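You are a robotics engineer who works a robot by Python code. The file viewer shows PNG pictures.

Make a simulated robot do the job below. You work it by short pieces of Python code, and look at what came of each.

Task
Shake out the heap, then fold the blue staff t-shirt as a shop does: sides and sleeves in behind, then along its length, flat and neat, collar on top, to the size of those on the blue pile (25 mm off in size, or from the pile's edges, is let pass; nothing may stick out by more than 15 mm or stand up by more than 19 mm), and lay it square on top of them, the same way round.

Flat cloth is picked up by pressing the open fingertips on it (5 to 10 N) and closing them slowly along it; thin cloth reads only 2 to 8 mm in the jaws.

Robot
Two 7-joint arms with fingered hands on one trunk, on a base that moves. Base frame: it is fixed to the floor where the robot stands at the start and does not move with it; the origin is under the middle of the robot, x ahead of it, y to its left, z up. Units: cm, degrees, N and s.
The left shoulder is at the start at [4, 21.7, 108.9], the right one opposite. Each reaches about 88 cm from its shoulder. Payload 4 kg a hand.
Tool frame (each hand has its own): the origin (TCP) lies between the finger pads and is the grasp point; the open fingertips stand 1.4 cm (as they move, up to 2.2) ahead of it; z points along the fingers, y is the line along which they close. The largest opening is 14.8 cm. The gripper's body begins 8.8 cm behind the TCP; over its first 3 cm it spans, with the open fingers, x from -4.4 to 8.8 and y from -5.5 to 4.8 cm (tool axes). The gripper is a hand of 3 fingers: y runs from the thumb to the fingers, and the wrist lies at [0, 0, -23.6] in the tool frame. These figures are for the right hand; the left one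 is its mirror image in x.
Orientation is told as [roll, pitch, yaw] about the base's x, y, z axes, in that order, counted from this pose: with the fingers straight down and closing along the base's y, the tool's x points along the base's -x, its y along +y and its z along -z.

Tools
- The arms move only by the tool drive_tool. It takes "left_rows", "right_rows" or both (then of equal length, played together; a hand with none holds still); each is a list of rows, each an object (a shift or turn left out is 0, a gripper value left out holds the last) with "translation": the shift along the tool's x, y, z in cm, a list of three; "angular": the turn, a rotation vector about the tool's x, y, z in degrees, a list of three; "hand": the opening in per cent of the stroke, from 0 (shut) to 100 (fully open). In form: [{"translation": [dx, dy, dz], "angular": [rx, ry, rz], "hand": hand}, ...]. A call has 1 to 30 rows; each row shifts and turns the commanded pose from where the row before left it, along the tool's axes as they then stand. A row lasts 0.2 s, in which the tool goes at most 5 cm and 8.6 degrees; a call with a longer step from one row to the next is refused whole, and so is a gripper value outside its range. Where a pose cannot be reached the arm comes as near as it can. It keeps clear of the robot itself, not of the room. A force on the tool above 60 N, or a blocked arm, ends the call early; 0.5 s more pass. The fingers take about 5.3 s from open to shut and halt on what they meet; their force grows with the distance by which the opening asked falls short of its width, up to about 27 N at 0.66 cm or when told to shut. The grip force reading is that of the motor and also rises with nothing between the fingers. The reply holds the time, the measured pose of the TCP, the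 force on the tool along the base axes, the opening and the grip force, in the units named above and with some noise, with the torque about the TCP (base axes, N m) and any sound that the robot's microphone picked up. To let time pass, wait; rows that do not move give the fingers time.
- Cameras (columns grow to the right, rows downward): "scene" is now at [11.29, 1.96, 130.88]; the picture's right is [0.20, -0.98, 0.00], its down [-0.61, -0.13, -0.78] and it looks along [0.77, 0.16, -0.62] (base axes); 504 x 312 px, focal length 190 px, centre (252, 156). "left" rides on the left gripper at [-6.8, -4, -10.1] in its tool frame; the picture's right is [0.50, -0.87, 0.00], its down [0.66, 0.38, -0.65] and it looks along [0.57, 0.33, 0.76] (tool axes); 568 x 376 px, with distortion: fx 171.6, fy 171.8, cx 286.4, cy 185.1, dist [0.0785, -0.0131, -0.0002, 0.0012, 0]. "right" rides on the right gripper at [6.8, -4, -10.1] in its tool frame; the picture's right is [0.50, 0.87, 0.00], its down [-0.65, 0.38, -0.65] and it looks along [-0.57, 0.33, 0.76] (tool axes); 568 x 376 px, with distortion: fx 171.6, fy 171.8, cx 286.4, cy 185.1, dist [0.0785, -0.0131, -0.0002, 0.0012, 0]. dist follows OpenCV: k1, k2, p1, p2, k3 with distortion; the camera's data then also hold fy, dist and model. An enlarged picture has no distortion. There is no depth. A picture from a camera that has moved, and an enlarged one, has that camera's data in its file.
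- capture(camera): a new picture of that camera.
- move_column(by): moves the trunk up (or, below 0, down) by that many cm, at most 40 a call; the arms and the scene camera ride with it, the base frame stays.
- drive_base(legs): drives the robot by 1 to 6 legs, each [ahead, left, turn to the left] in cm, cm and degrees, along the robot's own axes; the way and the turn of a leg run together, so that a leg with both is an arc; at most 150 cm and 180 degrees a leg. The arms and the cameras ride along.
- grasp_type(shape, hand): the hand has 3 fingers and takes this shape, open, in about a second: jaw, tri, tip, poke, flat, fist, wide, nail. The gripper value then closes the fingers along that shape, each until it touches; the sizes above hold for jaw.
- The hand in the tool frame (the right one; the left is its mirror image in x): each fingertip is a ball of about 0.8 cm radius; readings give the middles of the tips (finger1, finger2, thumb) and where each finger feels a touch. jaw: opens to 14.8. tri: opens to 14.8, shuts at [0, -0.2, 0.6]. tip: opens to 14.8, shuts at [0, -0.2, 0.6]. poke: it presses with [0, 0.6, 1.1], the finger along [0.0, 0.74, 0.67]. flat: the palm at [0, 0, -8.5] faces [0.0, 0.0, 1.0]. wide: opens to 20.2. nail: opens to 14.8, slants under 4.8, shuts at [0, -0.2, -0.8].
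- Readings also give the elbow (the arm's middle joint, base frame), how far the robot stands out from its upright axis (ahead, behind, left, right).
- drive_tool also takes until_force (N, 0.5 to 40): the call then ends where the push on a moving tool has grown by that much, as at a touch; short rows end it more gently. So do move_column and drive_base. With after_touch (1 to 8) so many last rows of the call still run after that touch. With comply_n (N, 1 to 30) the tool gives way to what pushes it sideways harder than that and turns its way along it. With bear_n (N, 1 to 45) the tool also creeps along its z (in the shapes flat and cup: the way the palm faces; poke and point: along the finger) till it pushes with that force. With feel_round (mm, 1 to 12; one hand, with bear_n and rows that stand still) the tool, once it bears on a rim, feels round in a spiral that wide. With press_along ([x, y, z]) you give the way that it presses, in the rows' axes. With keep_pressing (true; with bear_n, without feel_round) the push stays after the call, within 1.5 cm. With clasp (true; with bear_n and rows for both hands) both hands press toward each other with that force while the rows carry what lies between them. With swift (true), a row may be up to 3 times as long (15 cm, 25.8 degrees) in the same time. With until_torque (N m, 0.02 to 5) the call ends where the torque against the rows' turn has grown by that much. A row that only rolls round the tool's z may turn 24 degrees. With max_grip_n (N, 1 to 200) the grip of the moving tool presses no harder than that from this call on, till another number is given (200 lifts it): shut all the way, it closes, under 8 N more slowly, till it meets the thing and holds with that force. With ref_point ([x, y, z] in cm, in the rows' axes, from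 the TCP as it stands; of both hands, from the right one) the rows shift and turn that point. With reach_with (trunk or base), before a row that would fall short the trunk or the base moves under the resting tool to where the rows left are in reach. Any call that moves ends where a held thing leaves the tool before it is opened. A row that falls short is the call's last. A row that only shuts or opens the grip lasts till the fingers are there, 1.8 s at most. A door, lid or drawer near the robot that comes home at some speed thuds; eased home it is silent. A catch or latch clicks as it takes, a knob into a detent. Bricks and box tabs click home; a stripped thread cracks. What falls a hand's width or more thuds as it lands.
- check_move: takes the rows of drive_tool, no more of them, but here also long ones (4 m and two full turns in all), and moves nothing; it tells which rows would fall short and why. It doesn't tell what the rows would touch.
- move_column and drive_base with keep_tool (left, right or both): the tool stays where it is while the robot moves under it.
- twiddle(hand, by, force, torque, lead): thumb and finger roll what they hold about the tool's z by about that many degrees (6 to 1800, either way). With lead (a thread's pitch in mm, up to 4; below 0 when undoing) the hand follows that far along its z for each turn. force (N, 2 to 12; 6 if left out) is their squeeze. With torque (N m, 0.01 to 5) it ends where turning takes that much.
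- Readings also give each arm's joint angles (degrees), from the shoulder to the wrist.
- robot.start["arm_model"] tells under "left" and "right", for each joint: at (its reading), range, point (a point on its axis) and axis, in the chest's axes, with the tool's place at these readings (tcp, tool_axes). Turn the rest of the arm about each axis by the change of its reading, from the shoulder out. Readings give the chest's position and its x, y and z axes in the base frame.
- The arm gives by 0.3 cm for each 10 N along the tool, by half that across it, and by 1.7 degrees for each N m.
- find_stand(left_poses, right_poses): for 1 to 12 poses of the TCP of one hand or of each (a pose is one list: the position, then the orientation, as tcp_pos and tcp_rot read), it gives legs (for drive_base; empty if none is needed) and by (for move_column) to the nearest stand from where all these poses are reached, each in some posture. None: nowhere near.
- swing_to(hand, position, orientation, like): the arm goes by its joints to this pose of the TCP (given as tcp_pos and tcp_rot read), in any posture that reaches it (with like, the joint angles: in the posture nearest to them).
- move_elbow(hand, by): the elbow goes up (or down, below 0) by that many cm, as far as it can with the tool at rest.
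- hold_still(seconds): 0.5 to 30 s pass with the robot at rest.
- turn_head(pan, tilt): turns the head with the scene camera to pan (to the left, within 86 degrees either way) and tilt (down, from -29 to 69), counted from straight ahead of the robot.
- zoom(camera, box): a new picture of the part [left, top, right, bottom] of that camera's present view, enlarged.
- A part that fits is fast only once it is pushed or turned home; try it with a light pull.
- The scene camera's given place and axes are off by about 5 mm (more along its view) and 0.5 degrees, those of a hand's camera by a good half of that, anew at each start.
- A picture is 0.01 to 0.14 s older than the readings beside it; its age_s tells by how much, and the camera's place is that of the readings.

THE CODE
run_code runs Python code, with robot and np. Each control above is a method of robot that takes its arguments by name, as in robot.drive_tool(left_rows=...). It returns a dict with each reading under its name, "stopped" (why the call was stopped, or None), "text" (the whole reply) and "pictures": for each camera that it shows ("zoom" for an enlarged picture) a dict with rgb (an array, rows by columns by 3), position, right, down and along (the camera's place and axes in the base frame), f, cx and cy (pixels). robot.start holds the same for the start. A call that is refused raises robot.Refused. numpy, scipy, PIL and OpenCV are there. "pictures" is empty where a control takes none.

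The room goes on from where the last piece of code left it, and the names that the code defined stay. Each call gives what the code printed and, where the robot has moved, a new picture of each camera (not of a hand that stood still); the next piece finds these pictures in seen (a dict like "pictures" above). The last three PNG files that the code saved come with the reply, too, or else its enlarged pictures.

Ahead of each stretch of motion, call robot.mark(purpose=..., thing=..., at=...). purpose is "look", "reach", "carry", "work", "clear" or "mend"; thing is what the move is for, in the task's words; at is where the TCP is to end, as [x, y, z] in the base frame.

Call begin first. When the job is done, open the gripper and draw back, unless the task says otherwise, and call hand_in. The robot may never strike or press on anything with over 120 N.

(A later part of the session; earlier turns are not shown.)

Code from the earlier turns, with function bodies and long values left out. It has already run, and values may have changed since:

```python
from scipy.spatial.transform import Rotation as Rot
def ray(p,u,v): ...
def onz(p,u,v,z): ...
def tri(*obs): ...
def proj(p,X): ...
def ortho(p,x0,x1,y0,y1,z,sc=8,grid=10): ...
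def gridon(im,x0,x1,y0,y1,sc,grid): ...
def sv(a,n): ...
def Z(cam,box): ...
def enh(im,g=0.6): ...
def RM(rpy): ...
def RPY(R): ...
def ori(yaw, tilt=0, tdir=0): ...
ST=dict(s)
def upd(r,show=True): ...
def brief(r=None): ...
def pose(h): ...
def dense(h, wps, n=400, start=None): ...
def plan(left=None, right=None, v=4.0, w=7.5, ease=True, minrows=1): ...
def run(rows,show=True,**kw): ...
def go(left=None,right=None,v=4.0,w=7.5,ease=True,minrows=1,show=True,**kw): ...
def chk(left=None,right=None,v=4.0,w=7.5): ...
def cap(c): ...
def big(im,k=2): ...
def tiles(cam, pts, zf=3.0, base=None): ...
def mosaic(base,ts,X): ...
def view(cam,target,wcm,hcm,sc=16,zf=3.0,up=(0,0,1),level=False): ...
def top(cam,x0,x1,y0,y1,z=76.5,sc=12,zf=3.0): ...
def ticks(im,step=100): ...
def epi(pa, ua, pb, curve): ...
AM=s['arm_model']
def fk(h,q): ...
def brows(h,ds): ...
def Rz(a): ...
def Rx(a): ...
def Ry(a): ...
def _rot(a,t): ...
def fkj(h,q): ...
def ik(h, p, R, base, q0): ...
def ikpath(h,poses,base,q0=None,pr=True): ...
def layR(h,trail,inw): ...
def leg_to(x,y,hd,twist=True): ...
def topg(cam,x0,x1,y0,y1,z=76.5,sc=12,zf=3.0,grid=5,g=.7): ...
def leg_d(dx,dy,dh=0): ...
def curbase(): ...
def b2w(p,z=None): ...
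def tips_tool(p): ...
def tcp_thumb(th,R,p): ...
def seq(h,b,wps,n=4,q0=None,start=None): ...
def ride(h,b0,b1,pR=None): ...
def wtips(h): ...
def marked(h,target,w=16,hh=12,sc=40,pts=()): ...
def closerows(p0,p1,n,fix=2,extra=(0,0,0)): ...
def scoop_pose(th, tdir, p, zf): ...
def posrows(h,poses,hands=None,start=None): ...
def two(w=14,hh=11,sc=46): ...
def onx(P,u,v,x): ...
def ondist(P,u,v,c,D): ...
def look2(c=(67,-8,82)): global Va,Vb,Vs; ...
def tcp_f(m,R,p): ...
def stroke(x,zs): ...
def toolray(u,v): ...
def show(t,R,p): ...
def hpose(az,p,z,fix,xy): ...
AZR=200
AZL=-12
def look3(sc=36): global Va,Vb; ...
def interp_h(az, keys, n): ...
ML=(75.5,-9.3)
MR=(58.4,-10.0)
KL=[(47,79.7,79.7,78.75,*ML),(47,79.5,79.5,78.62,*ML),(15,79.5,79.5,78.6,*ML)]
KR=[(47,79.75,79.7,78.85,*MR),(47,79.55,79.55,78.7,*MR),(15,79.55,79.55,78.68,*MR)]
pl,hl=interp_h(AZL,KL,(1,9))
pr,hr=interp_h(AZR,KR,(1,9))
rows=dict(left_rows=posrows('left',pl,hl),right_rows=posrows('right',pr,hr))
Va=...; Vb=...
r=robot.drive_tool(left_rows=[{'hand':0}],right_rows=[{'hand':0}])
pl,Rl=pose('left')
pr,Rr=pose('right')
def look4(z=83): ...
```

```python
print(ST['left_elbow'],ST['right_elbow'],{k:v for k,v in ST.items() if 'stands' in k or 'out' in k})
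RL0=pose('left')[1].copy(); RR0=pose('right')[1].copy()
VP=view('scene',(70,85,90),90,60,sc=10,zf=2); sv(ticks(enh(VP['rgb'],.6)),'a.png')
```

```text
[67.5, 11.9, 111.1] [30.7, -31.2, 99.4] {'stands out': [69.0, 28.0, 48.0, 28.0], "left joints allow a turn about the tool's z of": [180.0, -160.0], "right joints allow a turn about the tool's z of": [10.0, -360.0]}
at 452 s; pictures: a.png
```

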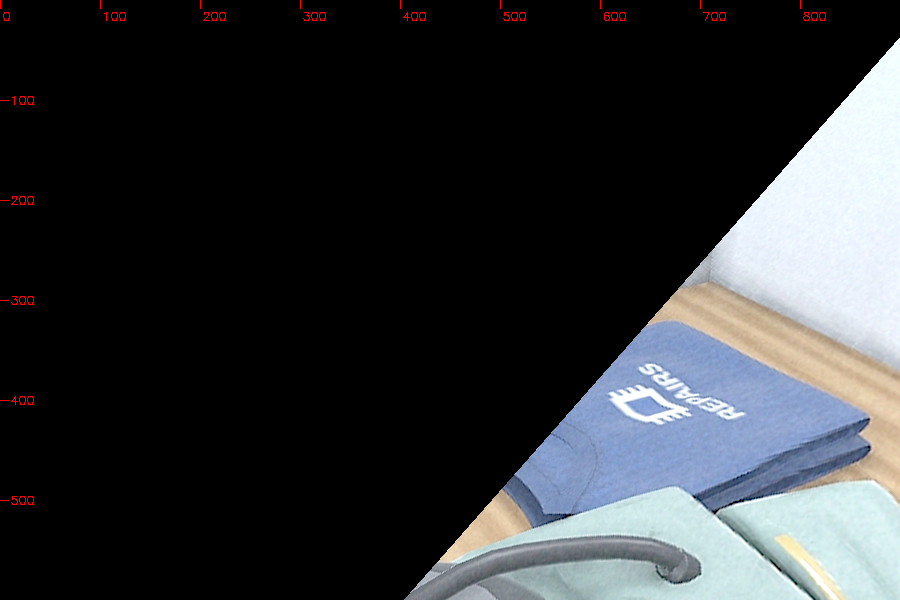

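```python
def grip(c,psi,th,be,al,w=19.8,dal=4):
    F=Rz(psi)@np.array([0,-1.,0]); Lf=Rz(psi)@np.array([1.,0,0]); Zv=np.array([0,0,1.])
    t_,b_=np.radians(th),np.radians(be)
    u=-np.cos(t_)*F-np.sin(t_)*Zv; n=np.cos(t_)*Zv-np.sin(t_)*F; out={}
    for h,s in(('left',1),('right',-1)):
        a_=np.radians(al+s*dal); d=np.cos(a_)*u-s*np.sin(a_)*Lf
        a=np.cos(b_)*d-np.sin(b_)*n; t=-(np.sin(b_)*d+np.cos(b_)*n)
        out[h]=(np.array(c,float)+s*w/2*Lf,np.column_stack([np.cross(-t,a),-t,a]))
    return out
def states(keys,n=6):
    o=[]
    for a,b in zip(keys[:-1],keys[1:]):
        for s in np.linspace(0,1,n+1)[1:]: o.append(np.array(a,float)+(np.array(b,float)-np.array(a,float))*s)
    return o
def sim(keys,b,Q,n=6,w=19.8):
    Q=dict(Q)
    for i,s in enumerate(states(keys,n)):
        G=grip(s[:3],*s[3:],w=w); line=''
        for h in('left','right'):
            q,e,d,cl=ik(h,G[h][0],G[h][1],b,Q[h]); Q[h]=q
            _,_,P=fk(h,q); Wp=(Rz(b[2])@(P+[0.5,0,0]).T).T+[b[0],b[1],b[3]]
            line+=' | %s e%.1f r%.0f c%.0f %s'%(h[0],e,d,cl,np.round(q).astype(int).tolist())
            if h=='left': line+=' elb y%.0f z%.0f wr y%.0f'%(Wp[3][1],Wp[3][2],Wp[5][1])
        if (i+1)%n==0: print(np.round(s).astype(int).tolist(),line)
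    return Q
G=grip((67,-9.8,84.2),0,0,72,74)
for h in G: print(h,G[h][0].round(1),np.degrees(Rot.from_matrix(G[h][1].T@pose(h)[1]).magnitude()).round(1))
Q0={h:np.array(ST[h+'_joint angles']) for h in('left','right')}
b=curbase()
KA=[(67,-9.8,84.2,0,0,72,74),(66.5,-9,92,2,18,66,72),(65.5,-8,100,8,32,60,70),(65,-8,106,22,42,55,68),(66,-9,110,45,48,50,66)]
Q1=sim(KA,b,Q0)
b1=(14,22,0,122)
c=Rz(44.5)@(np.array([66,-9,0])-[b[0],b[1],0])+[14,22,110]; print(c)
KB=[(*c,89.5,48,50,66),(*c,89.5,48,50,66),(68,47,110,90,80,28,60),(72,47,110,90,115,0,55),(78,47,110,90,150,-25,52),(86,47.5,108,90,185,-45,52)]
Q2=sim(KB,b1,Q1)
b2=(17.3,45,0,122)
KC=[(89,70.5,108,90,185,-45,52),(94,70.5,106,94,190,-45,48),(90,70.5,98,94,185,-48,52),(82,70.5,90,94,175,-52,60),(76,70.3,85,94,170,-58,70)]
Q3=sim([KC[0]]+KC,b2,Q2)
```

```text
left [76.9 -9.8 84.2] 0.2
right [57.1 -9.8 84.2] 0.4
[66, -9, 92, 2, 18, 66, 72]  | l e0.0 r59 c18 [99, 45, -100, 59, -94, 113, 6] elb y18 z112 wr y-4 | r e0.5 r47 c7 [88, -9, -78, 100, -155, 121, 169]
[66, -8, 100, 8, 32, 60, 70]  | l e0.0 r57 c20 [103, 54, -92, 66, -88, 114, 8] elb y24 z114 wr y3 | r e0.0 r45 c7 [104, -8, -80, 105, -147, 117, 168]
[65, -8, 106, 22, 42, 55, 68]  | l e0.0 r54 c22 [105, 64, -84, 79, -83, 105, 24] elb y31 z113 wr y10 | r e0.0 r43 c8 [110, 1, -79, 109, -138, 104, 153]
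[66, -9, 110, 45, 48, 50, 66]  | l e0.0 r48 c23 [106, 75, -76, 96, -86, 91, 54] elb y37 z112 wr y15 | r e0.0 r47 c10 [107, 11, -76, 99, -118, 81, 118]
[ 62.98  46.45 110.  ]
[63, 46, 110, 90, 48, 50, 66]  | l e0.0 r45 c23 [85, 81, -77, 105, -80, 68, 52] elb y79 z122 wr y71 | r e0.0 r43 c11 [94, 12, -85, 108, -134, 73, 130]
[68, 47, 110, 90, 80, 28, 60]  | l e0.0 r52 c22 [74, 74, -71, 85, -59, 70, 0] elb y78 z120 wr y76 | r e0.0 r46 c12 [89, 17, -86, 102, -131, 51, 103]
[72, 47, 110, 90, 115, 0, 55]  | l e0.0 r59 c19 [79, 59, -72, 58, -69, 98, -48] elb y73 z119 wr y77 | r e0.0 r51 c12 [92, 15, -90, 87, -99, 41, 49]
[78, 47, 110, 90, 150, -25, 52]  | l e0.0 r63 c18 [89, 46, -79, 38, -81, 105, -82] elb y68 z122 wr y75 | r e0.0 r57 c10 [95, 8, -92, 69, -94, 50, 11]
[86, 48, 108, 90, 185, -45, 52]  | l e0.0 r64 c17 [88, 39, -77, 31, -83, 86, -96] elb y64 z122 wr y71 | r e0.0 r61 c8 [94, -3, -97, 51, -104, 46, -4]
[89, 70, 108, 90, 185, -45, 52]  | l e0.0 r63 c17 [88, 40, -77, 34, -83, 85, -95] elb y88 z122 wr y94 | r e0.0 r61 c8 [94, -2, -96, 52, -106, 47, -3]
[94, 70, 106, 94, 190, -45, 48]  | l e0.0 r64 c15 [84, 37, -73, 30, -81, 72, -89] elb y86 z120 wr y93 | r e0.0 r65 c6 [88, -16, -86, 17, -93, 44, -37]
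[90, 70, 98, 94, 185, -48, 52]  | l e0.0 r63 c15 [78, 40, -75, 37, -82, 73, -89] elb y88 z117 wr y93 | r e0.0 r64 c6 [83, -10, -91, 30, -97, 46, -30]
[82, 70, 90, 94, 175, -52, 60]  | l e0.0 r62 c15 [73, 44, -80, 44, -84, 80, -92] elb y90 z114 wr y93 | r e0.0 r62 c5 [78, -6, -93, 41, -97, 55, -32]
[76, 70, 85, 94, 170, -58, 70]  | l e0.0 r61 c15 [70, 45, -85, 47, -88, 87, -100] elb y90 z113 wr y92 | r e0.0 r63 c3 [74, -7, -94, 40, -95, 65, -46]
at 452 s; pictures: none, as the robot has not moved
```

```python
def wps(keys,n=3,w=19.8):
    L=[];R=[]
    for s in states(keys,n):
        G=grip(s[:3],*s[3:],w=w); L.append((G['left'][0],G['left'][1],None)); R.append((G['right'][0],G['right'][1],None))
    return L,R
robot.mark(purpose='carry',thing='folded blue staff t-shirt',at=[76,80,85])
wl,wr=wps(KA)
r=chk(left=wl,right=wr,v=2.2,w=4.5)
if 'fall short' not in r['text']:
    go(left=wl,right=wr,v=2.2,w=4.5)
    Vs=view('scene',(66,-9,100),50,46,sc=18,zf=4); sv(ticks(enh(Vs['rgb'],.55)),'a.png')
```

```text
20 rows: every row is in reach
left fingertips at the last pose, as now bent (base frame): [[72.5, -1.7, 109.4], [72.9, -2.9, 110.5], [74.1, -2.2, 109.6]]
right fingertips at the last pose, as now bent (base frame): [[58.6, -15.3, 109.2], [60.0, -15.5, 110.5], [59.3, -17.2, 109.5]]
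t 456.5 stopped: None base [13.93, 7.89, -44.5] chest z 108.08
  left [73.01, -2.02, 110.04] [19.4, 44.1, 106.8] F [-0.1, -2.8, -1.8] gap 1.51 gf 26.9 q [112, 75, -83, 97, -84, 90, 54]
  right [58.93, -15.95, 110.01] [12.6, -41.3, -6.6] F [-1.8, -0.7, -0.6] gap 1.62 gf 26.9 q [100, 8, -65, 101, -130, 96, 113]
at 457 s; pictures: scene, right, left, a.png
```

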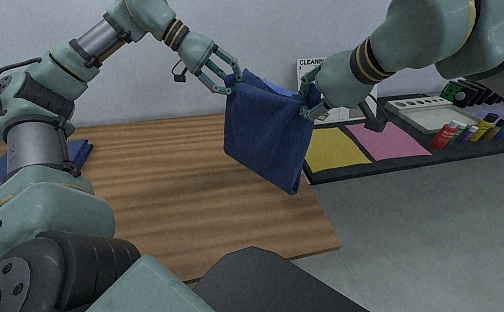

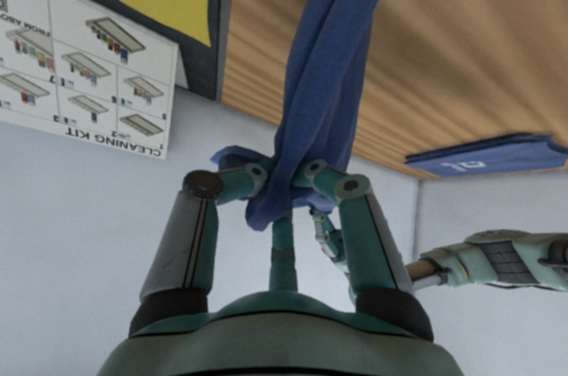

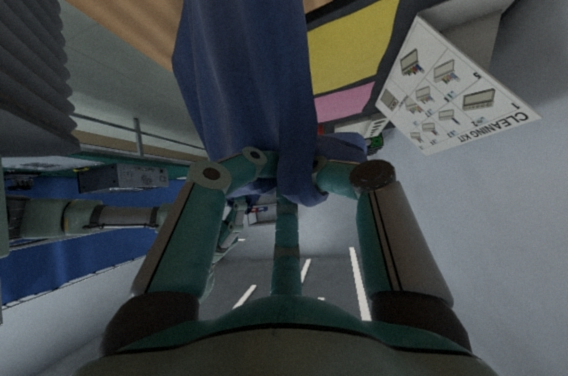

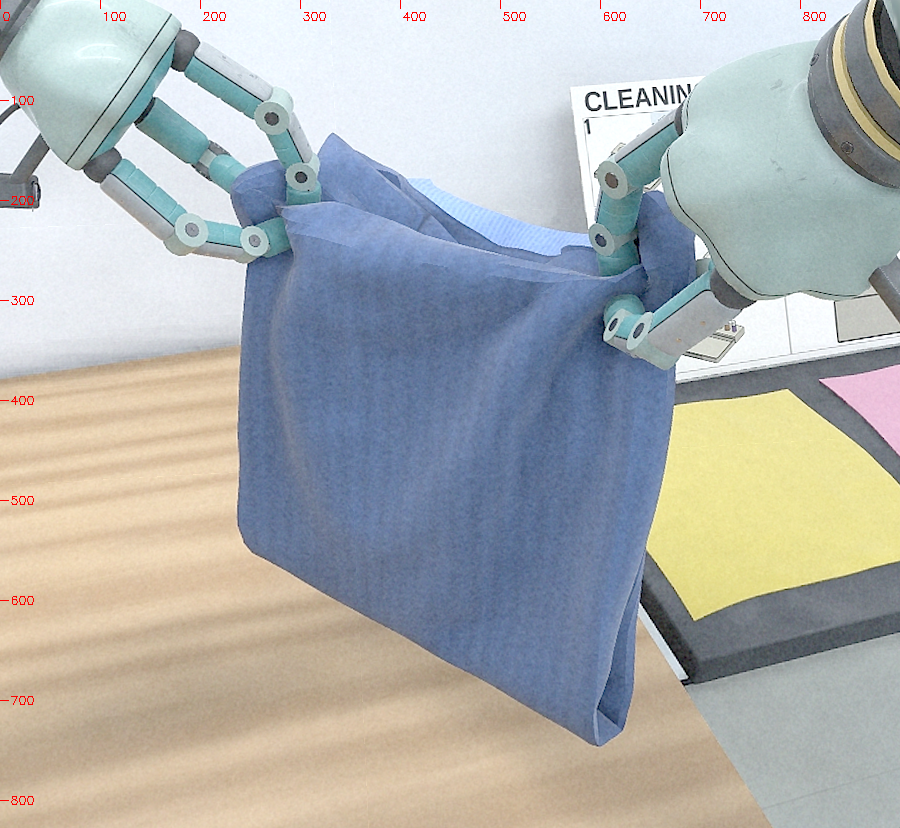

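```python
upd(robot.drive_base(legs=[leg_to(11.5,23.0,0)]))
upd(robot.move_column(by=13,keep_tool='both'))
upd(robot.turn_head(pan=28,tilt=40),False)
Vs=view('scene',(75,70,92),80,56,sc=12,zf=3); sv(ticks(enh(Vs['rgb'],.55)),'a.png')
print(ST['stands out'],ST['left_elbow'])
```

```text
t 459.9 stopped: None base [11.64, 22.66, 1.2] chest z 108.08
  left [59.84, 57.88, 110.01] [19.3, 43.9, 152.1] F [1.1, -2.6, -1.0] gap 1.51 gf 26.8 q [112, 75, -83, 97, -84, 90, 54]
  right [59.97, 38.13, 109.94] [12.7, -41.1, 38.6] F [-1.4, -1.7, -2.2] gap 1.6 gf 26.8 q [100, 8, -65, 100, -130, 96, 113]
t 462.9 stopped: None base [11.63, 22.67, 1.2] chest z 121.15
  left [59.71, 58.11, 109.92] [19.5, 44.0, 152.2] F [1.5, -2.8, -1.2] gap 1.51 gf 27.4 q [96, 81, -88, 106, -79, 68, 53]
  right [59.85, 38.27, 109.83] [12.5, -41.0, 38.8] F [-0.4, -1.6, -1.1] gap 1.6 gf 27.4 q [86, 11, -73, 110, -143, 89, 120]
[52.0, 28.0, 64.0, 32.0] [22.9, 80.2, 122.3]
at 464 s; pictures: scene, right, left, a.png
```

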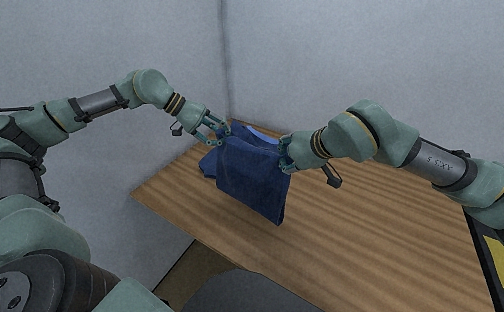

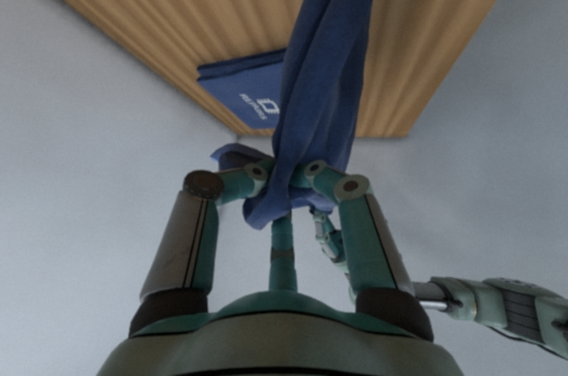

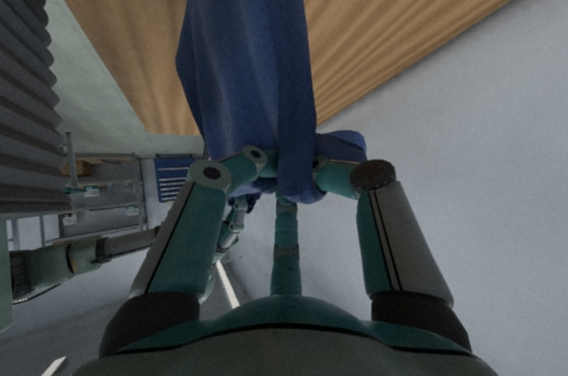

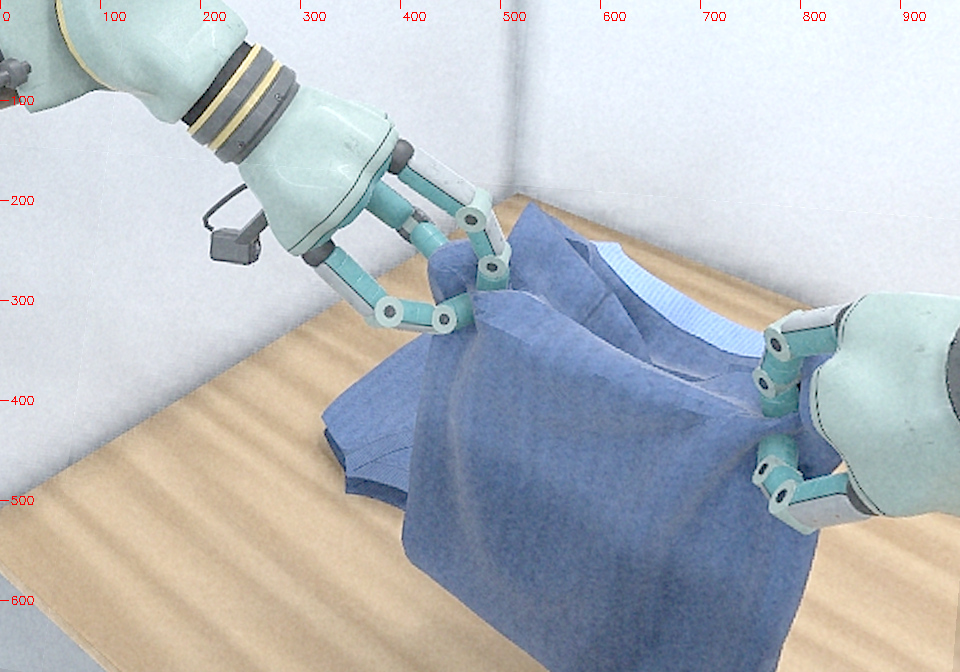

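```python
S=cap('scene')
print('wall foot',[onz(S,*uv,0).round(1) for uv in((195,240),(170,270),(155,285))],'table corner',onz(Vs,517,195,77.9).round(1),onz(S,131,194,77.9).round(1))
print('bottom',[onx(Vs,404,540,x).round(1) for x in(57,59,61)])
KB=[(59.8,48.2,109.9,90.7,48,50,66),(63,48,110,90,78,28,66),(67,47.5,110,90,110,0,65),(72,47.5,110,90,148,-25,60),(80,47.5,109.5,90,180,-45,54)]
Q0={h:np.array(ST[h+'_joint angles']) for h in('left','right')}
sim(KB,curbase(),Q0)
wl,wr=wps(KB); r=chk(left=wl,right=wr,v=2.2,w=5.5)
```

```text
wall foot [array([61.1, 99.4,  0. ]), array([36.9, 99.9,  0. ]), array([ 25.9, 101.6,   0. ])] table corner [116.8  97.2  77.9] [41.5 97.9 77.9]
bottom [array([57. , 62.5, 87.9]), array([59. , 64.5, 84.8]), array([61. , 66.5, 81.7])]
[63, 48, 110, 90, 78, 28, 66]  | l e0.0 r51 c22 [78, 76, -79, 88, -49, 68, -1] elb y79 z120 wr y77 | r e0.0 r42 c11 [80, 19, -77, 110, -140, 58, 106]
[67, 48, 110, 90, 110, 0, 65]  | l e0.0 r60 c19 [80, 57, -77, 53, -61, 107, -54] elb y74 z118 wr y79 | r e0.0 r50 c12 [84, 20, -81, 91, -93, 40, 43]
[72, 48, 110, 90, 148, -25, 60]  | l e0.0 r63 c18 [90, 45, -84, 36, -78, 116, -91] elb y69 z122 wr y77 | r e0.0 r55 c12 [92, 13, -86, 76, -91, 52, 6]
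[80, 48, 110, 90, 180, -45, 54]  | l e0.0 r62 c17 [92, 42, -81, 41, -84, 90, -90] elb y67 z123 wr y72 | r e0.0 r59 c9 [98, 3, -96, 62, -103, 53, -1]
26 rows: every row is in reach
left fingertips at the last pose, as now bent (base frame): [[80.9, 57.8, 109.2], [79.4, 56.9, 109.0], [80.6, 56.5, 110.1]]
right fingertips at the last pose, as now bent (base frame): [[80.3, 37.0, 108.9], [79.2, 38.4, 109.1], [80.7, 38.4, 110.2]]
at 464 s; pictures: scene
```

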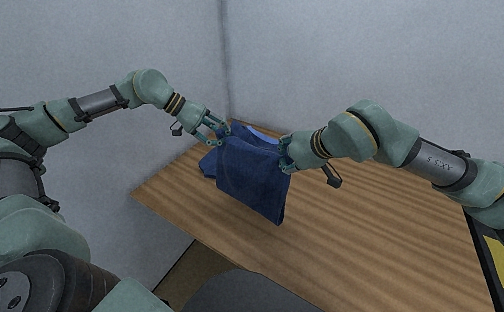

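```python
W1=view('scene',(45,98,70),60,60,sc=14,zf=4); sv(ticks(enh(W1['rgb'],.5)),'a.png')
W2=view('left',(85,88,78),80,50,sc=12,zf=3); sv(ticks(enh(W2['rgb'],.5)),'b.png')
W3=view('right',(85,88,78),80,50,sc=12,zf=3); sv(ticks(enh(W3['rgb'],.5)),'c.png')
print(W1['position'],W2['position'],W3['position'])
```

```text
[ 21.62  27.38 142.96] [ 53.71  69.31 111.11] [ 54.96  26.58 112.23]
at 464 s; pictures: a.png, b.png, c.png
```

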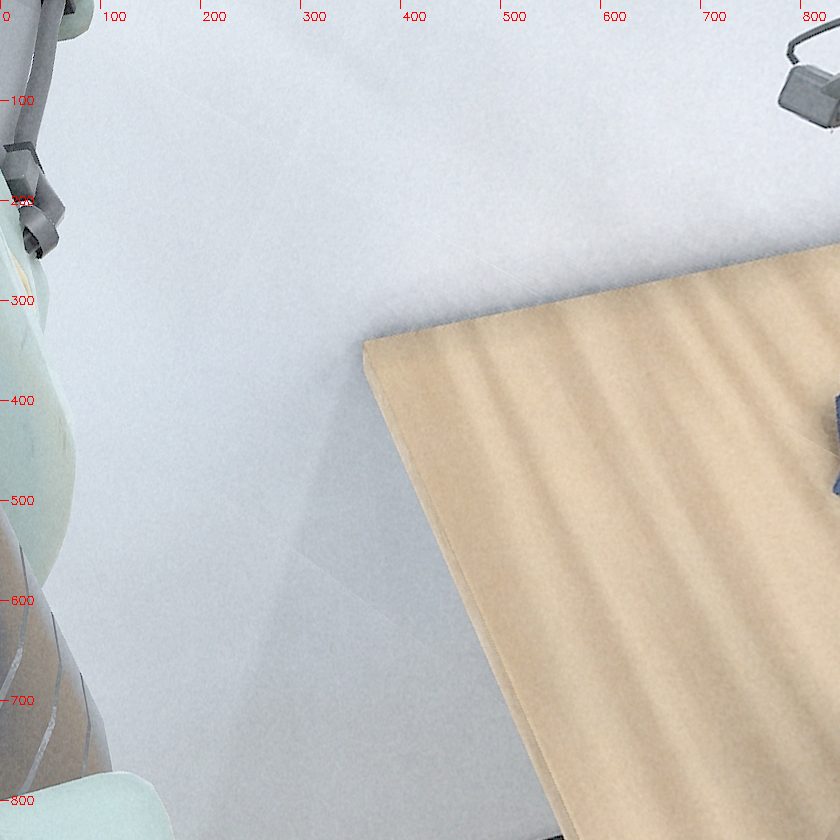

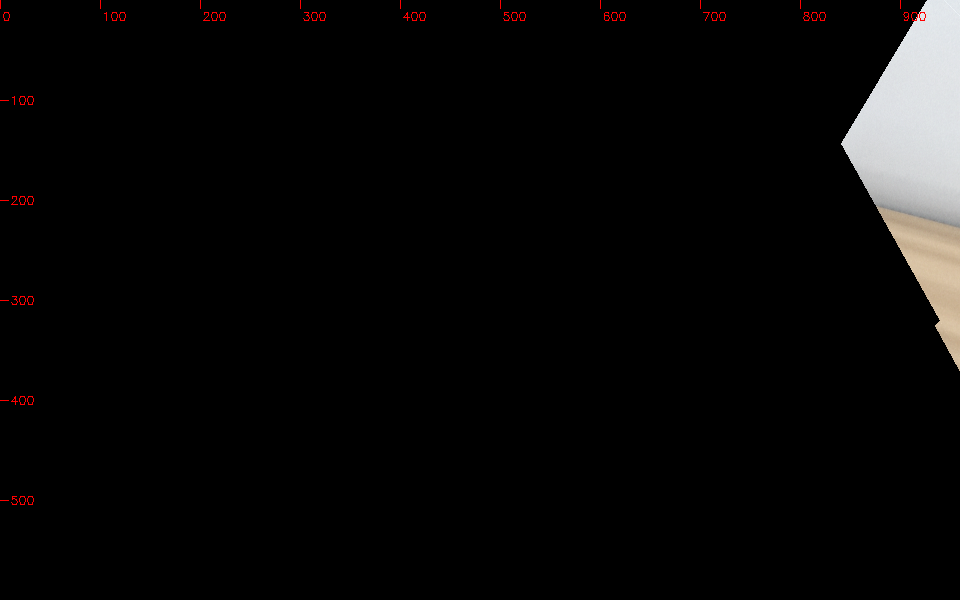

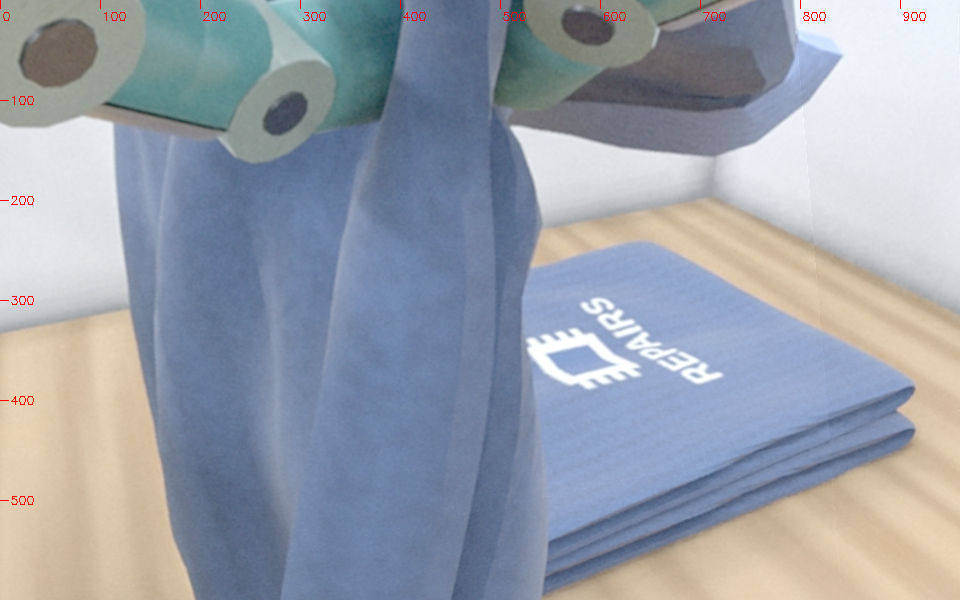

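```python
for z in(77.9,):
    print('scene',[onz(W1,*uv,z).round(1).tolist() for uv in((366,342),(835,245),(565,800))])
    print('right',[onz(W3,*uv,z).round(1).tolist() for uv in((708,199),(5,335),(540,229),(955,312))])
print('corner tri',tri((W3,708,199),(Vs,517,195)))
print('pile far R top',[onz(W3,914,388,z).round(1).tolist() for z in(80.5,81,81.5)],'low',[onz(W3,914,431,z).round(1).tolist() for z in(78.5,79)],'far L',[onz(W3,645,242,z).round(1).tolist() for z in(81,81.5)])
print('pile L shoulder',onz(Vs,322,415,80.8).round(1),'collar L',onz(Vs,345,475,79.8).round(1))
```

```text
scene [[41.4, 98.6, 77.9], [76.8, 98.1, 77.9], [40.8, 62.1, 77.9]]
right [[117.6, 99.2, 77.9], [49.3, 98.9, 77.9], [97.3, 99.7, 77.9], [118.9, 69.2, 77.9]]
corner tri (array([114.3 ,  95.33,  79.68]), [0.05, 0.05])
pile far R top [[102.5, 59.7, 80.5], [101.7, 59.2, 81.0], [101.0, 58.7, 81.5]] low [[101.3, 58.1, 78.5], [100.6, 57.7, 79.0]] far L [[100.2, 86.4, 81.0], [99.5, 85.5, 81.5]]
pile L shoulder [68.1 83.1 80.8] collar L [64.5 76.7 79.8]
at 464 s; pictures: none, as the robot has not moved
```

```python
wl,wr=wps(KB)
go(left=wl,right=wr,v=2.2,w=5.5)
def look5(c):
    global Vs,Va,Vb
    Vs=view('scene',(c[0],c[1],c[2]-10),50,48,sc=17,zf=4); sv(ticks(enh(Vs['rgb'],.55)),'a.png')
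    print(ST['stands out'],ST['left_elbow'])
look5((80,47.5,109.5))
```

```text
t 470.2 stopped: None base [11.63, 22.67, 1.2] chest z 121.14
  left [80.23, 57.35, 109.58] [-45.0, 0.0, 31.9] F [1.0, -5.0, -1.2] gap 1.49 gf 27.5 q [94, 43, -84, 43, -81, 88, -88]
  right [80.09, 37.76, 109.57] [-45.3, -0.3, 140.1] F [-1.0, 0.6, -1.2] gap 1.49 gf 27.2 q [95, 4, -88, 63, -111, 58, -2]
[75.0, 28.0, 53.0, 28.0] [43.2, 67.8, 123.3]
at 473 s; pictures: scene, right, left, a.png
```

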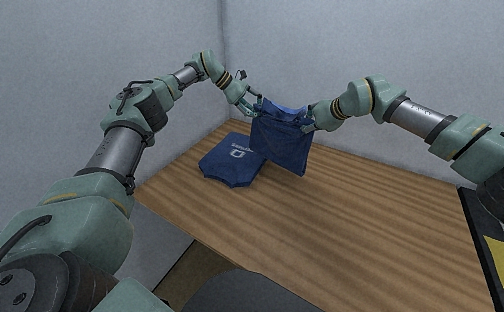

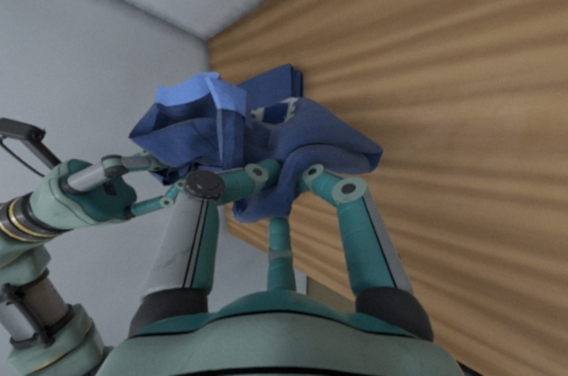

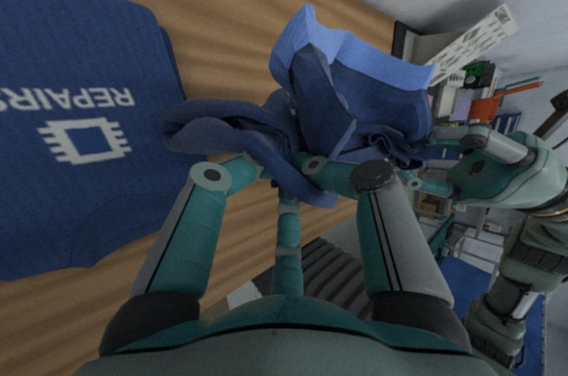

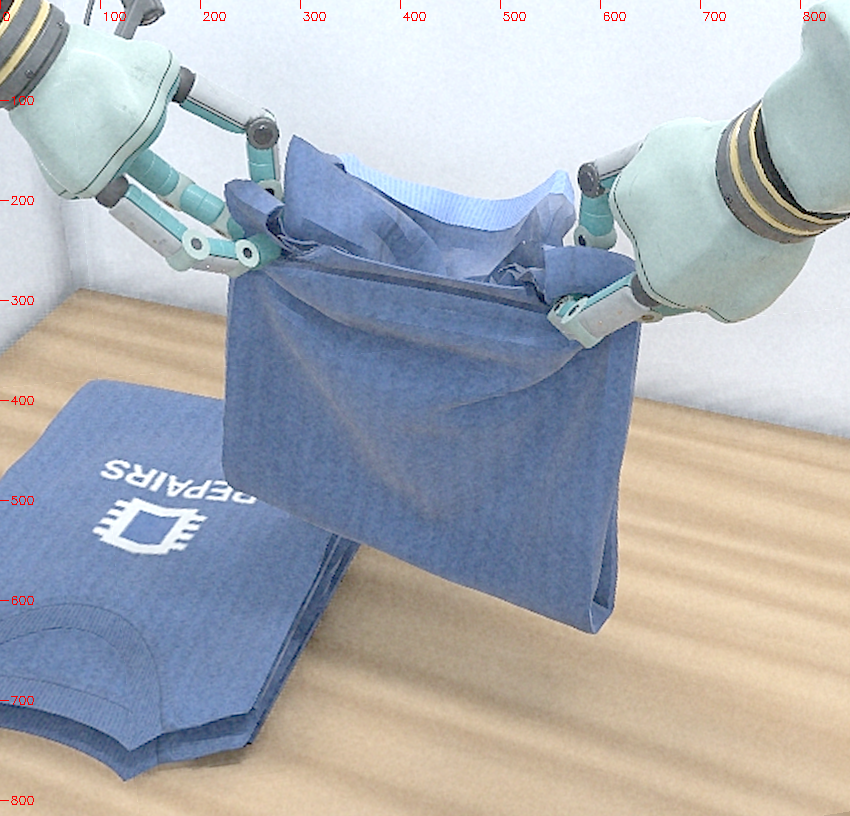

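```python
Va=view('left',(82,52,108),34,34,sc=19,zf=2); Vb=view('right',(82,43,108),34,34,sc=19,zf=2)
sv(np.hstack([ticks(enh(Va['rgb'],.5)),ticks(enh(Vb['rgb'],.5))]),'a.png'); print(Va['position'],Vb['position'])
Vc=view('left',(81,52,86),36,24,sc=18,zf=3,up=(1,0,0)); Vd=view('right',(81,43,86),36,24,sc=18,zf=3,up=(1,0,0))
sv(np.hstack([ticks(enh(Vc['rgb'],.5)),ticks(enh(Vd['rgb'],.5))]),'b.png')
```

```text
[ 83.74  64.72 119.57] [ 82.5   30.01 119.58]
at 483 s; pictures: a.png, b.png
```

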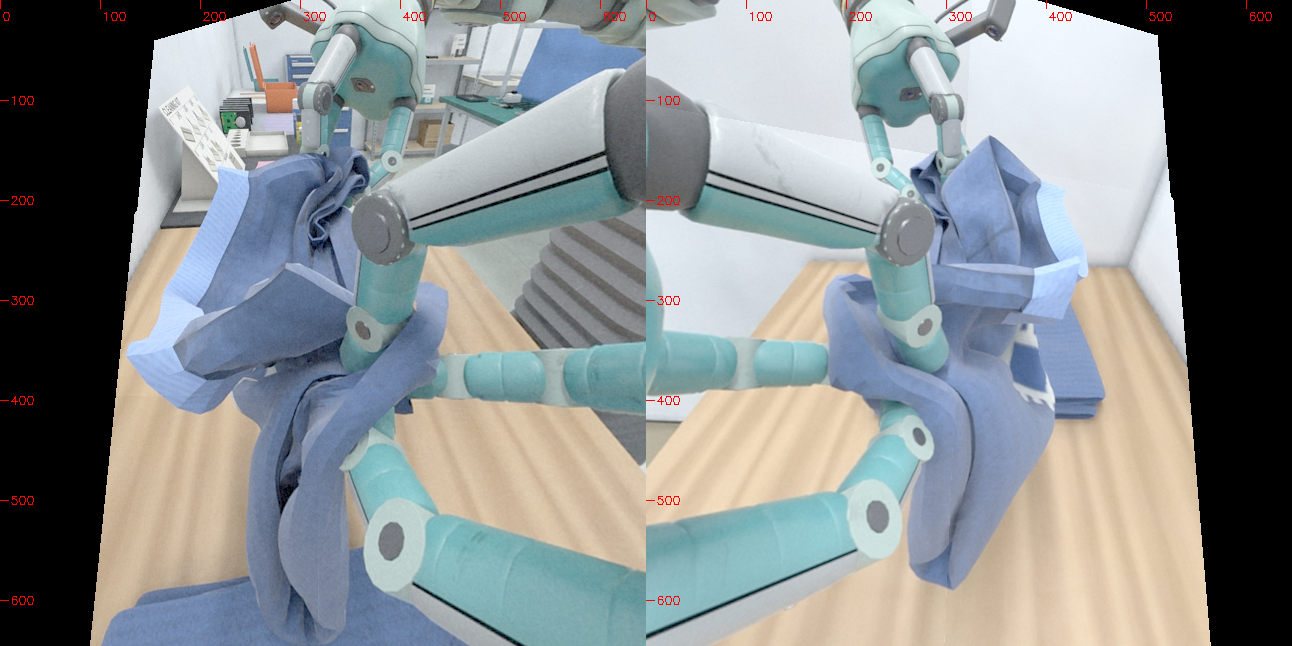

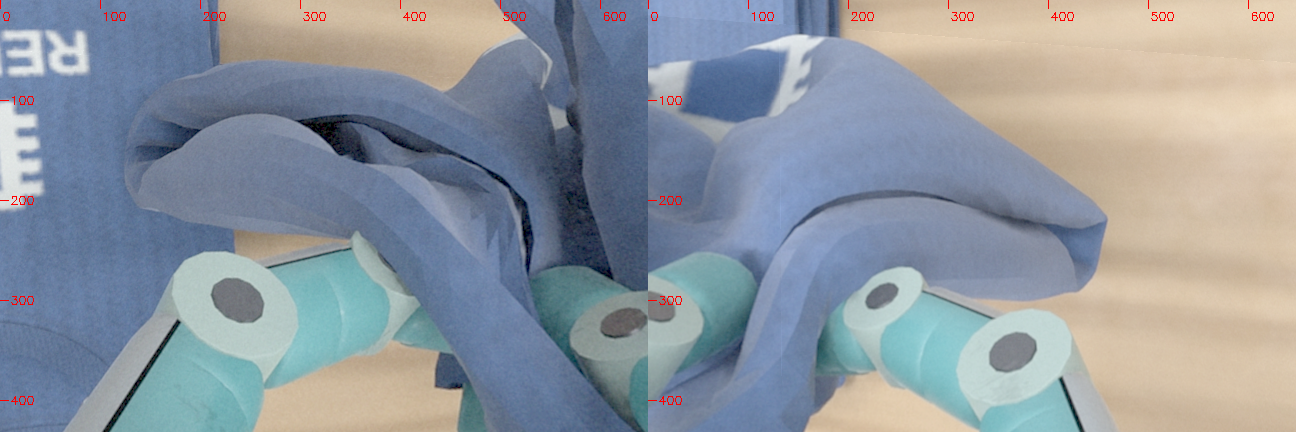

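```python
print('R front',tri((Vd,459,220),(Vs,614,612)),'R back',tri((Vd,437,290),(Vs,596,633)))
print('L back',tri((Vc,133,200),(Vs,226,482)))
print('shoulder L',tri((Va,290,264),(Vs,293,137),(Vb,990-646,137)),'collar tip L',tri((Va,128,352),(Vb,1063-646,187)))
print('collar tip R',tri((Va,218,168),(Vb,1078-646,258)))
PT=topg('scene',58,108,50,92,z=80.8,sc=16,zf=5,grid=2); sv(PT,'a.png')
sv(topg('left',58,108,50,92,z=80.8,sc=16,zf=3,grid=2),'b.png')
```

```text
R front (array([80.91, 35.39, 86.06]), [0.15, 0.15]) R back (array([77.44, 36.04, 87.41]), [0.34, 0.34])
L back (array([82.13, 62.48, 88.46]), [0.12, 0.12])
shoulder L (array([ 83.22,  56.23, 114.02]), [0.44, 0.22, 0.29]) collar tip L (array([ 89.06,  55.98, 110.82]), [0.48, 0.48])
collar tip R (array([ 86.92,  42.12, 112.75]), [0.46, 0.46])
at 483 s; pictures: a.png, b.png
```

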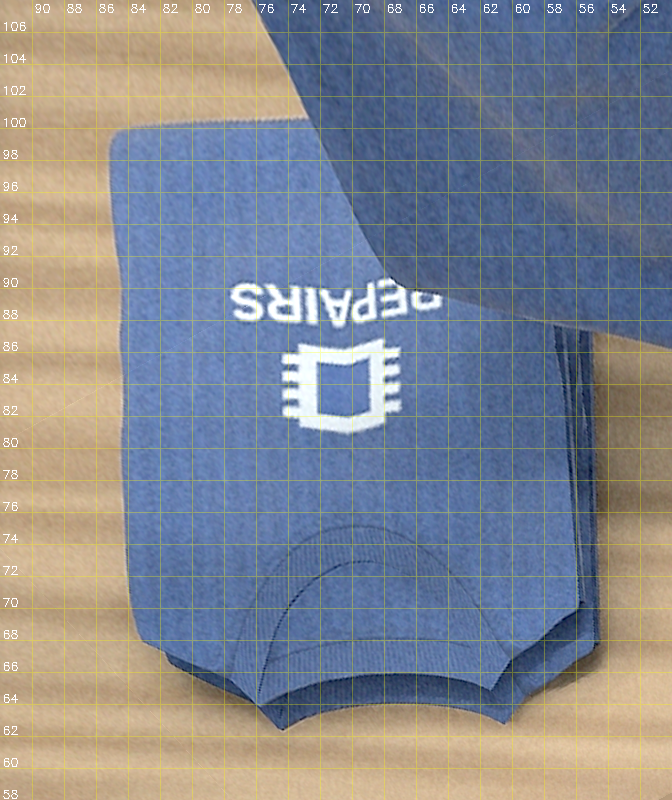

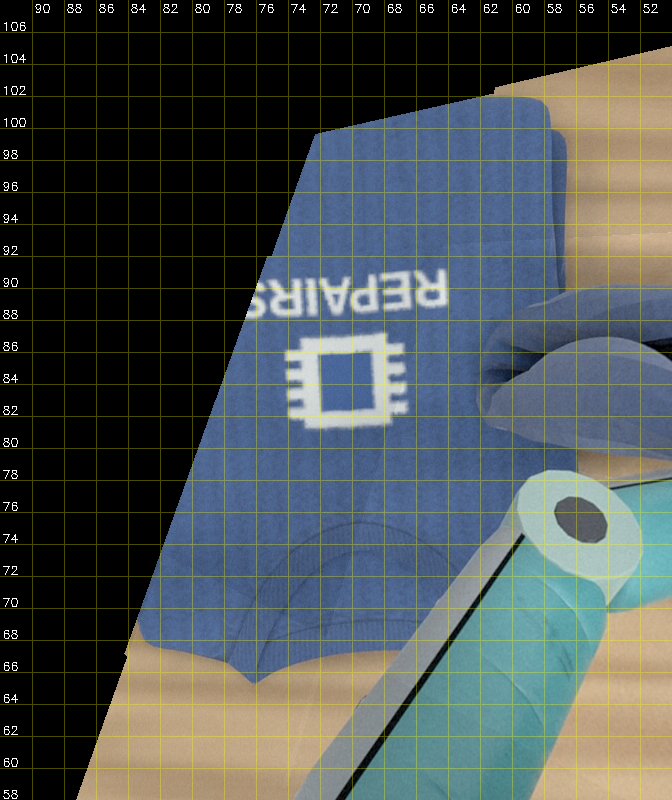

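```python
KD=[(80,47.5,109.5,90,180,-45,54),(75,47.5,110,90,150,-25,54),(72,47.5,110,90,118,2,56),(75,47.5,110,90,105,35,66),(84,47.5,110,90,105,66,74)]
Q0={h:np.array(ST[h+'_joint angles']) for h in('left','right')}
Q1=sim(KD,curbase(),Q0)
wl,wr=wps(KD); r=chk(left=wl,right=wr,v=2.2,w=5.5)
b2=(17.3,44,0,121)
KE=[(89.7,69,110,90,105,66,74),(99.5,71.5,107,94,100,66,74),(96,71.3,102,94,105,66,74),(88,70.8,96,94,115,55,66),(82,70.4,91,94,135,10,25),(77,70,86,94,170,-55,45)]
Q2=sim([KE[0]]+KE,b2,Q1)
```

```text
Traceback (most recent call last):
  File "code174", line 4, in <module>
    Q1=sim(KD,curbase(),Q0)
  File "code165", line 21, in sim
    q,e,d,cl=ik(h,G[h][0],G[h][1],b,Q[h]); Q[h]=q
             ~~^^^^^^^^^^^^^^^^^^^^^^^^^^
  File "code39", line 20, in ik
    t,Rt,pts,axs=fkj(h,q)
                 ~~~^^^^^
  File "code39", line 12, in fkj
    a=AX[h][i]; p=PT[h][i]; pts.append(R@p+t); axs.append(R@a)
                  ~~^^^
IndexError: only integers, slices (`:`), ellipsis (`...`), numpy.newaxis (`None`) and integer or boolean arrays are valid indices
at 483 s; pictures: none, as the robot has not moved
```

```python
PT={h:np.array(AM[h]['point'],float) for h in('left','right')}
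Q1=sim(KD,curbase(),Q0)
wl,wr=wps(KD); r=chk(left=wl,right=wr,v=2.2,w=5.5)
b2=(17.3,44,0,121)
KE=[(89.7,69,110,90,105,66,74),(99.5,71.5,107,94,100,66,74),(96,71.3,102,94,105,66,74),(88,70.8,96,94,115,55,66),(82,70.4,91,94,135,10,25),(77,70,86,94,170,-55,45)]
Q2=sim([KE[0]]+KE,b2,Q1)
```

```text
[75, 48, 110, 90, 150, -25, 54]  | l e0.0 r63 c18 [91, 43, -84, 34, -77, 108, -86] elb y68 z122 wr y76 | r e0.0 r56 c11 [91, 10, -84, 71, -100, 56, 9]
[72, 48, 110, 90, 118, 2, 56]  | l e0.0 r61 c19 [82, 54, -75, 51, -64, 96, -53] elb y73 z119 wr y78 | r e0.0 r52 c12 [87, 17, -83, 86, -107, 44, 46]
[75, 48, 110, 90, 105, 35, 66]  | l e0.0 r55 c19 [61, 62, -59, 73, -39, 53, -29] elb y76 z113 wr y76 | r e2.1 r48 c5 [61, 11, -59, 96, -161, 51, 79]
[84, 48, 110, 90, 105, 66, 74]  | l e0.0 r55 c14 [45, 47, -39, 76, -23, 13, -31] elb y70 z105 wr y67 | r e22.3 r50 c7 [108, -9, -141, 91, -161, 78, 169]
24 rows: every row is in reach
left fingertips at the last pose, as now bent (base frame): [[84.1, 57.1, 109.2], [83.8, 56.8, 110.9], [84.5, 58.3, 110.3]]
right fingertips at the last pose, as now bent (base frame): [[83.9, 38.0, 109.5], [84.0, 38.2, 111.3], [84.5, 36.5, 110.6]]
[90, 69, 110, 90, 105, 66, 74]  | l e0.0 r54 c15 [44, 49, -37, 77, -22, 13, -31] elb y92 z105 wr y88 | r e22.0 r51 c7 [107, -10, -140, 89, -161, 76, 169]
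[100, 72, 107, 94, 100, 66, 74]  | l e0.0 r62 c12 [60, 36, -45, 42, -28, 27, -36] elb y85 z108 wr y89 | r e2.0 r65 c4 [75, -20, -64, 7, -98, -13, 50]
[96, 71, 102, 94, 105, 66, 74]  | l e0.0 r62 c11 [47, 34, -31, 47, -25, 31, -51] elb y85 z102 wr y89 | r e2.2 r65 c1 [68, -20, -84, 11, -82, -27, 55]
[88, 71, 96, 94, 115, 55, 66]  | l e0.0 r60 c12 [34, 38, -26, 53, -29, 46, -69] elb y87 z98 wr y92 | r e0.0 r61 c-1 [55, -3, -79, 50, -69, -30, 14]
[82, 70, 91, 94, 135, 10, 25]  | l e0.0 r52 c19 [60, 64, -81, 84, -70, 14, -19] elb y97 z112 wr y90 | r e0.0 r55 c5 [78, -1, -107, 74, 33, -54, -62]
[77, 70, 86, 94, 170, -55, 45]  | l e0.0 r56 c17 [72, 55, -87, 70, -89, 65, -56] elb y94 z114 wr y90 | r e0.0 r60 c6 [80, -5, -103, 57, 99, -54, -144]
at 483 s; pictures: scene
```

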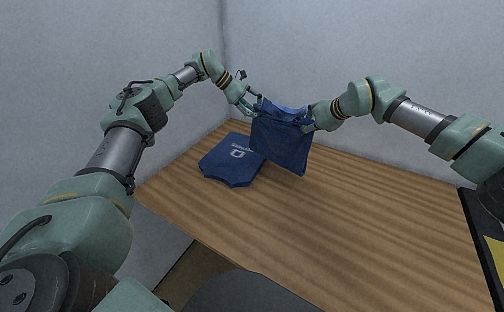

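```python
def grip(c,psi,th,be,al,db=0,w=19.8,dal=4):
    F=Rz(psi)@np.array([0,-1.,0]); Lf=Rz(psi)@np.array([1.,0,0]); Zv=np.array([0,0,1.])
    t_=np.radians(th)
    u=-np.cos(t_)*F-np.sin(t_)*Zv; n=np.cos(t_)*Zv-np.sin(t_)*F; out={}
    for h,s in(('left',1),('right',-1)):
        b_=np.radians(be+s*db); a_=np.radians(al+s*dal); d=np.cos(a_)*u-s*np.sin(a_)*Lf
        a=np.cos(b_)*d-np.sin(b_)*n; t=-(np.sin(b_)*d+np.cos(b_)*n)
        out[h]=(np.array(c,float)+s*w/2*Lf,np.column_stack([np.cross(-t,a),-t,a]))
    return out
KD=[(80.15,47.5,109.5,90,180,-45,54,0),(75,46.5,110,90,150,-25,54,0),(73,45,110,90,118,2,56,0),(80,43,110,89,102,35,66,2),(95,41,110,88.2,100,65,74,4)]
Q1=sim(KD,curbase(),Q0)
wl,wr=wps(KD); r=chk(left=wl,right=wr,v=2.2,w=5.5)
if 'fall short' not in r['text']:
    go(left=wl,right=wr,v=2.2,w=5.5); look5((95,41,110))
    Va=view('left',(96,46,110),34,34,sc=19,zf=2); Vb=view('right',(96,36,110),34,34,sc=19,zf=2)
    sv(np.hstack([ticks(enh(Va['rgb'],.5)),ticks(enh(Vb['rgb'],.5))]),'b.png')
```

```text
[75, 46, 110, 90, 150, -25, 54, 0]  | l e0.0 r63 c18 [91, 44, -83, 38, -76, 105, -82] elb y68 z122 wr y75 | r e0.0 r56 c11 [91, 12, -84, 73, -100, 56, 9]
[73, 45, 110, 90, 118, 2, 56, 0]  | l e0.0 r60 c18 [81, 52, -74, 54, -64, 92, -49] elb y72 z118 wr y75 | r e0.0 r52 c12 [86, 19, -82, 85, -104, 45, 41]
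[80, 43, 110, 89, 102, 35, 66, 2]  | l e0.0 r57 c17 [66, 53, -61, 67, -46, 50, -21] elb y72 z113 wr y71 | r e0.0 r51 c9 [72, 19, -70, 86, -145, 37, 82]
[95, 41, 110, 88, 100, 65, 74, 4]  | l e0.0 r62 c10 [63, 27, -44, 44, -39, 20, -24] elb y60 z108 wr y60 | r e0.5 r62 c-1 [58, -18, -2, 46, -161, 22, 32]
25 rows: every row is in reach
left fingertips at the last pose, as now bent (base frame): [[95.4, 50.6, 109.2], [95.2, 50.3, 110.9], [95.8, 51.8, 110.3]]
right fingertips at the last pose, as now bent (base frame): [[94.5, 31.5, 109.6], [94.8, 31.7, 111.4], [95.3, 30.1, 110.6]]
t 490.6 stopped: None base [11.63, 22.67, 1.2] chest z 121.0
  left [95.19, 50.89, 109.96] [-109.4, 74.4, 48.8] F [1.5, -2.4, -1.1] gap 1.49 gf 27.1 q [64, 30, -50, 48, -30, 17, -27]
  right [94.57, 30.89, 110.08] [-87.5, -67.2, 112.7] F [-1.5, -3.1, -2.1] gap 1.48 gf 27.5 q [89, 2, -115, 50, -14, -33, 28]
[86.0, 28.0, 46.0, 28.0] [45.0, 61.3, 108.4]
at 492 s; pictures: scene, right, left, a.png, b.png
```

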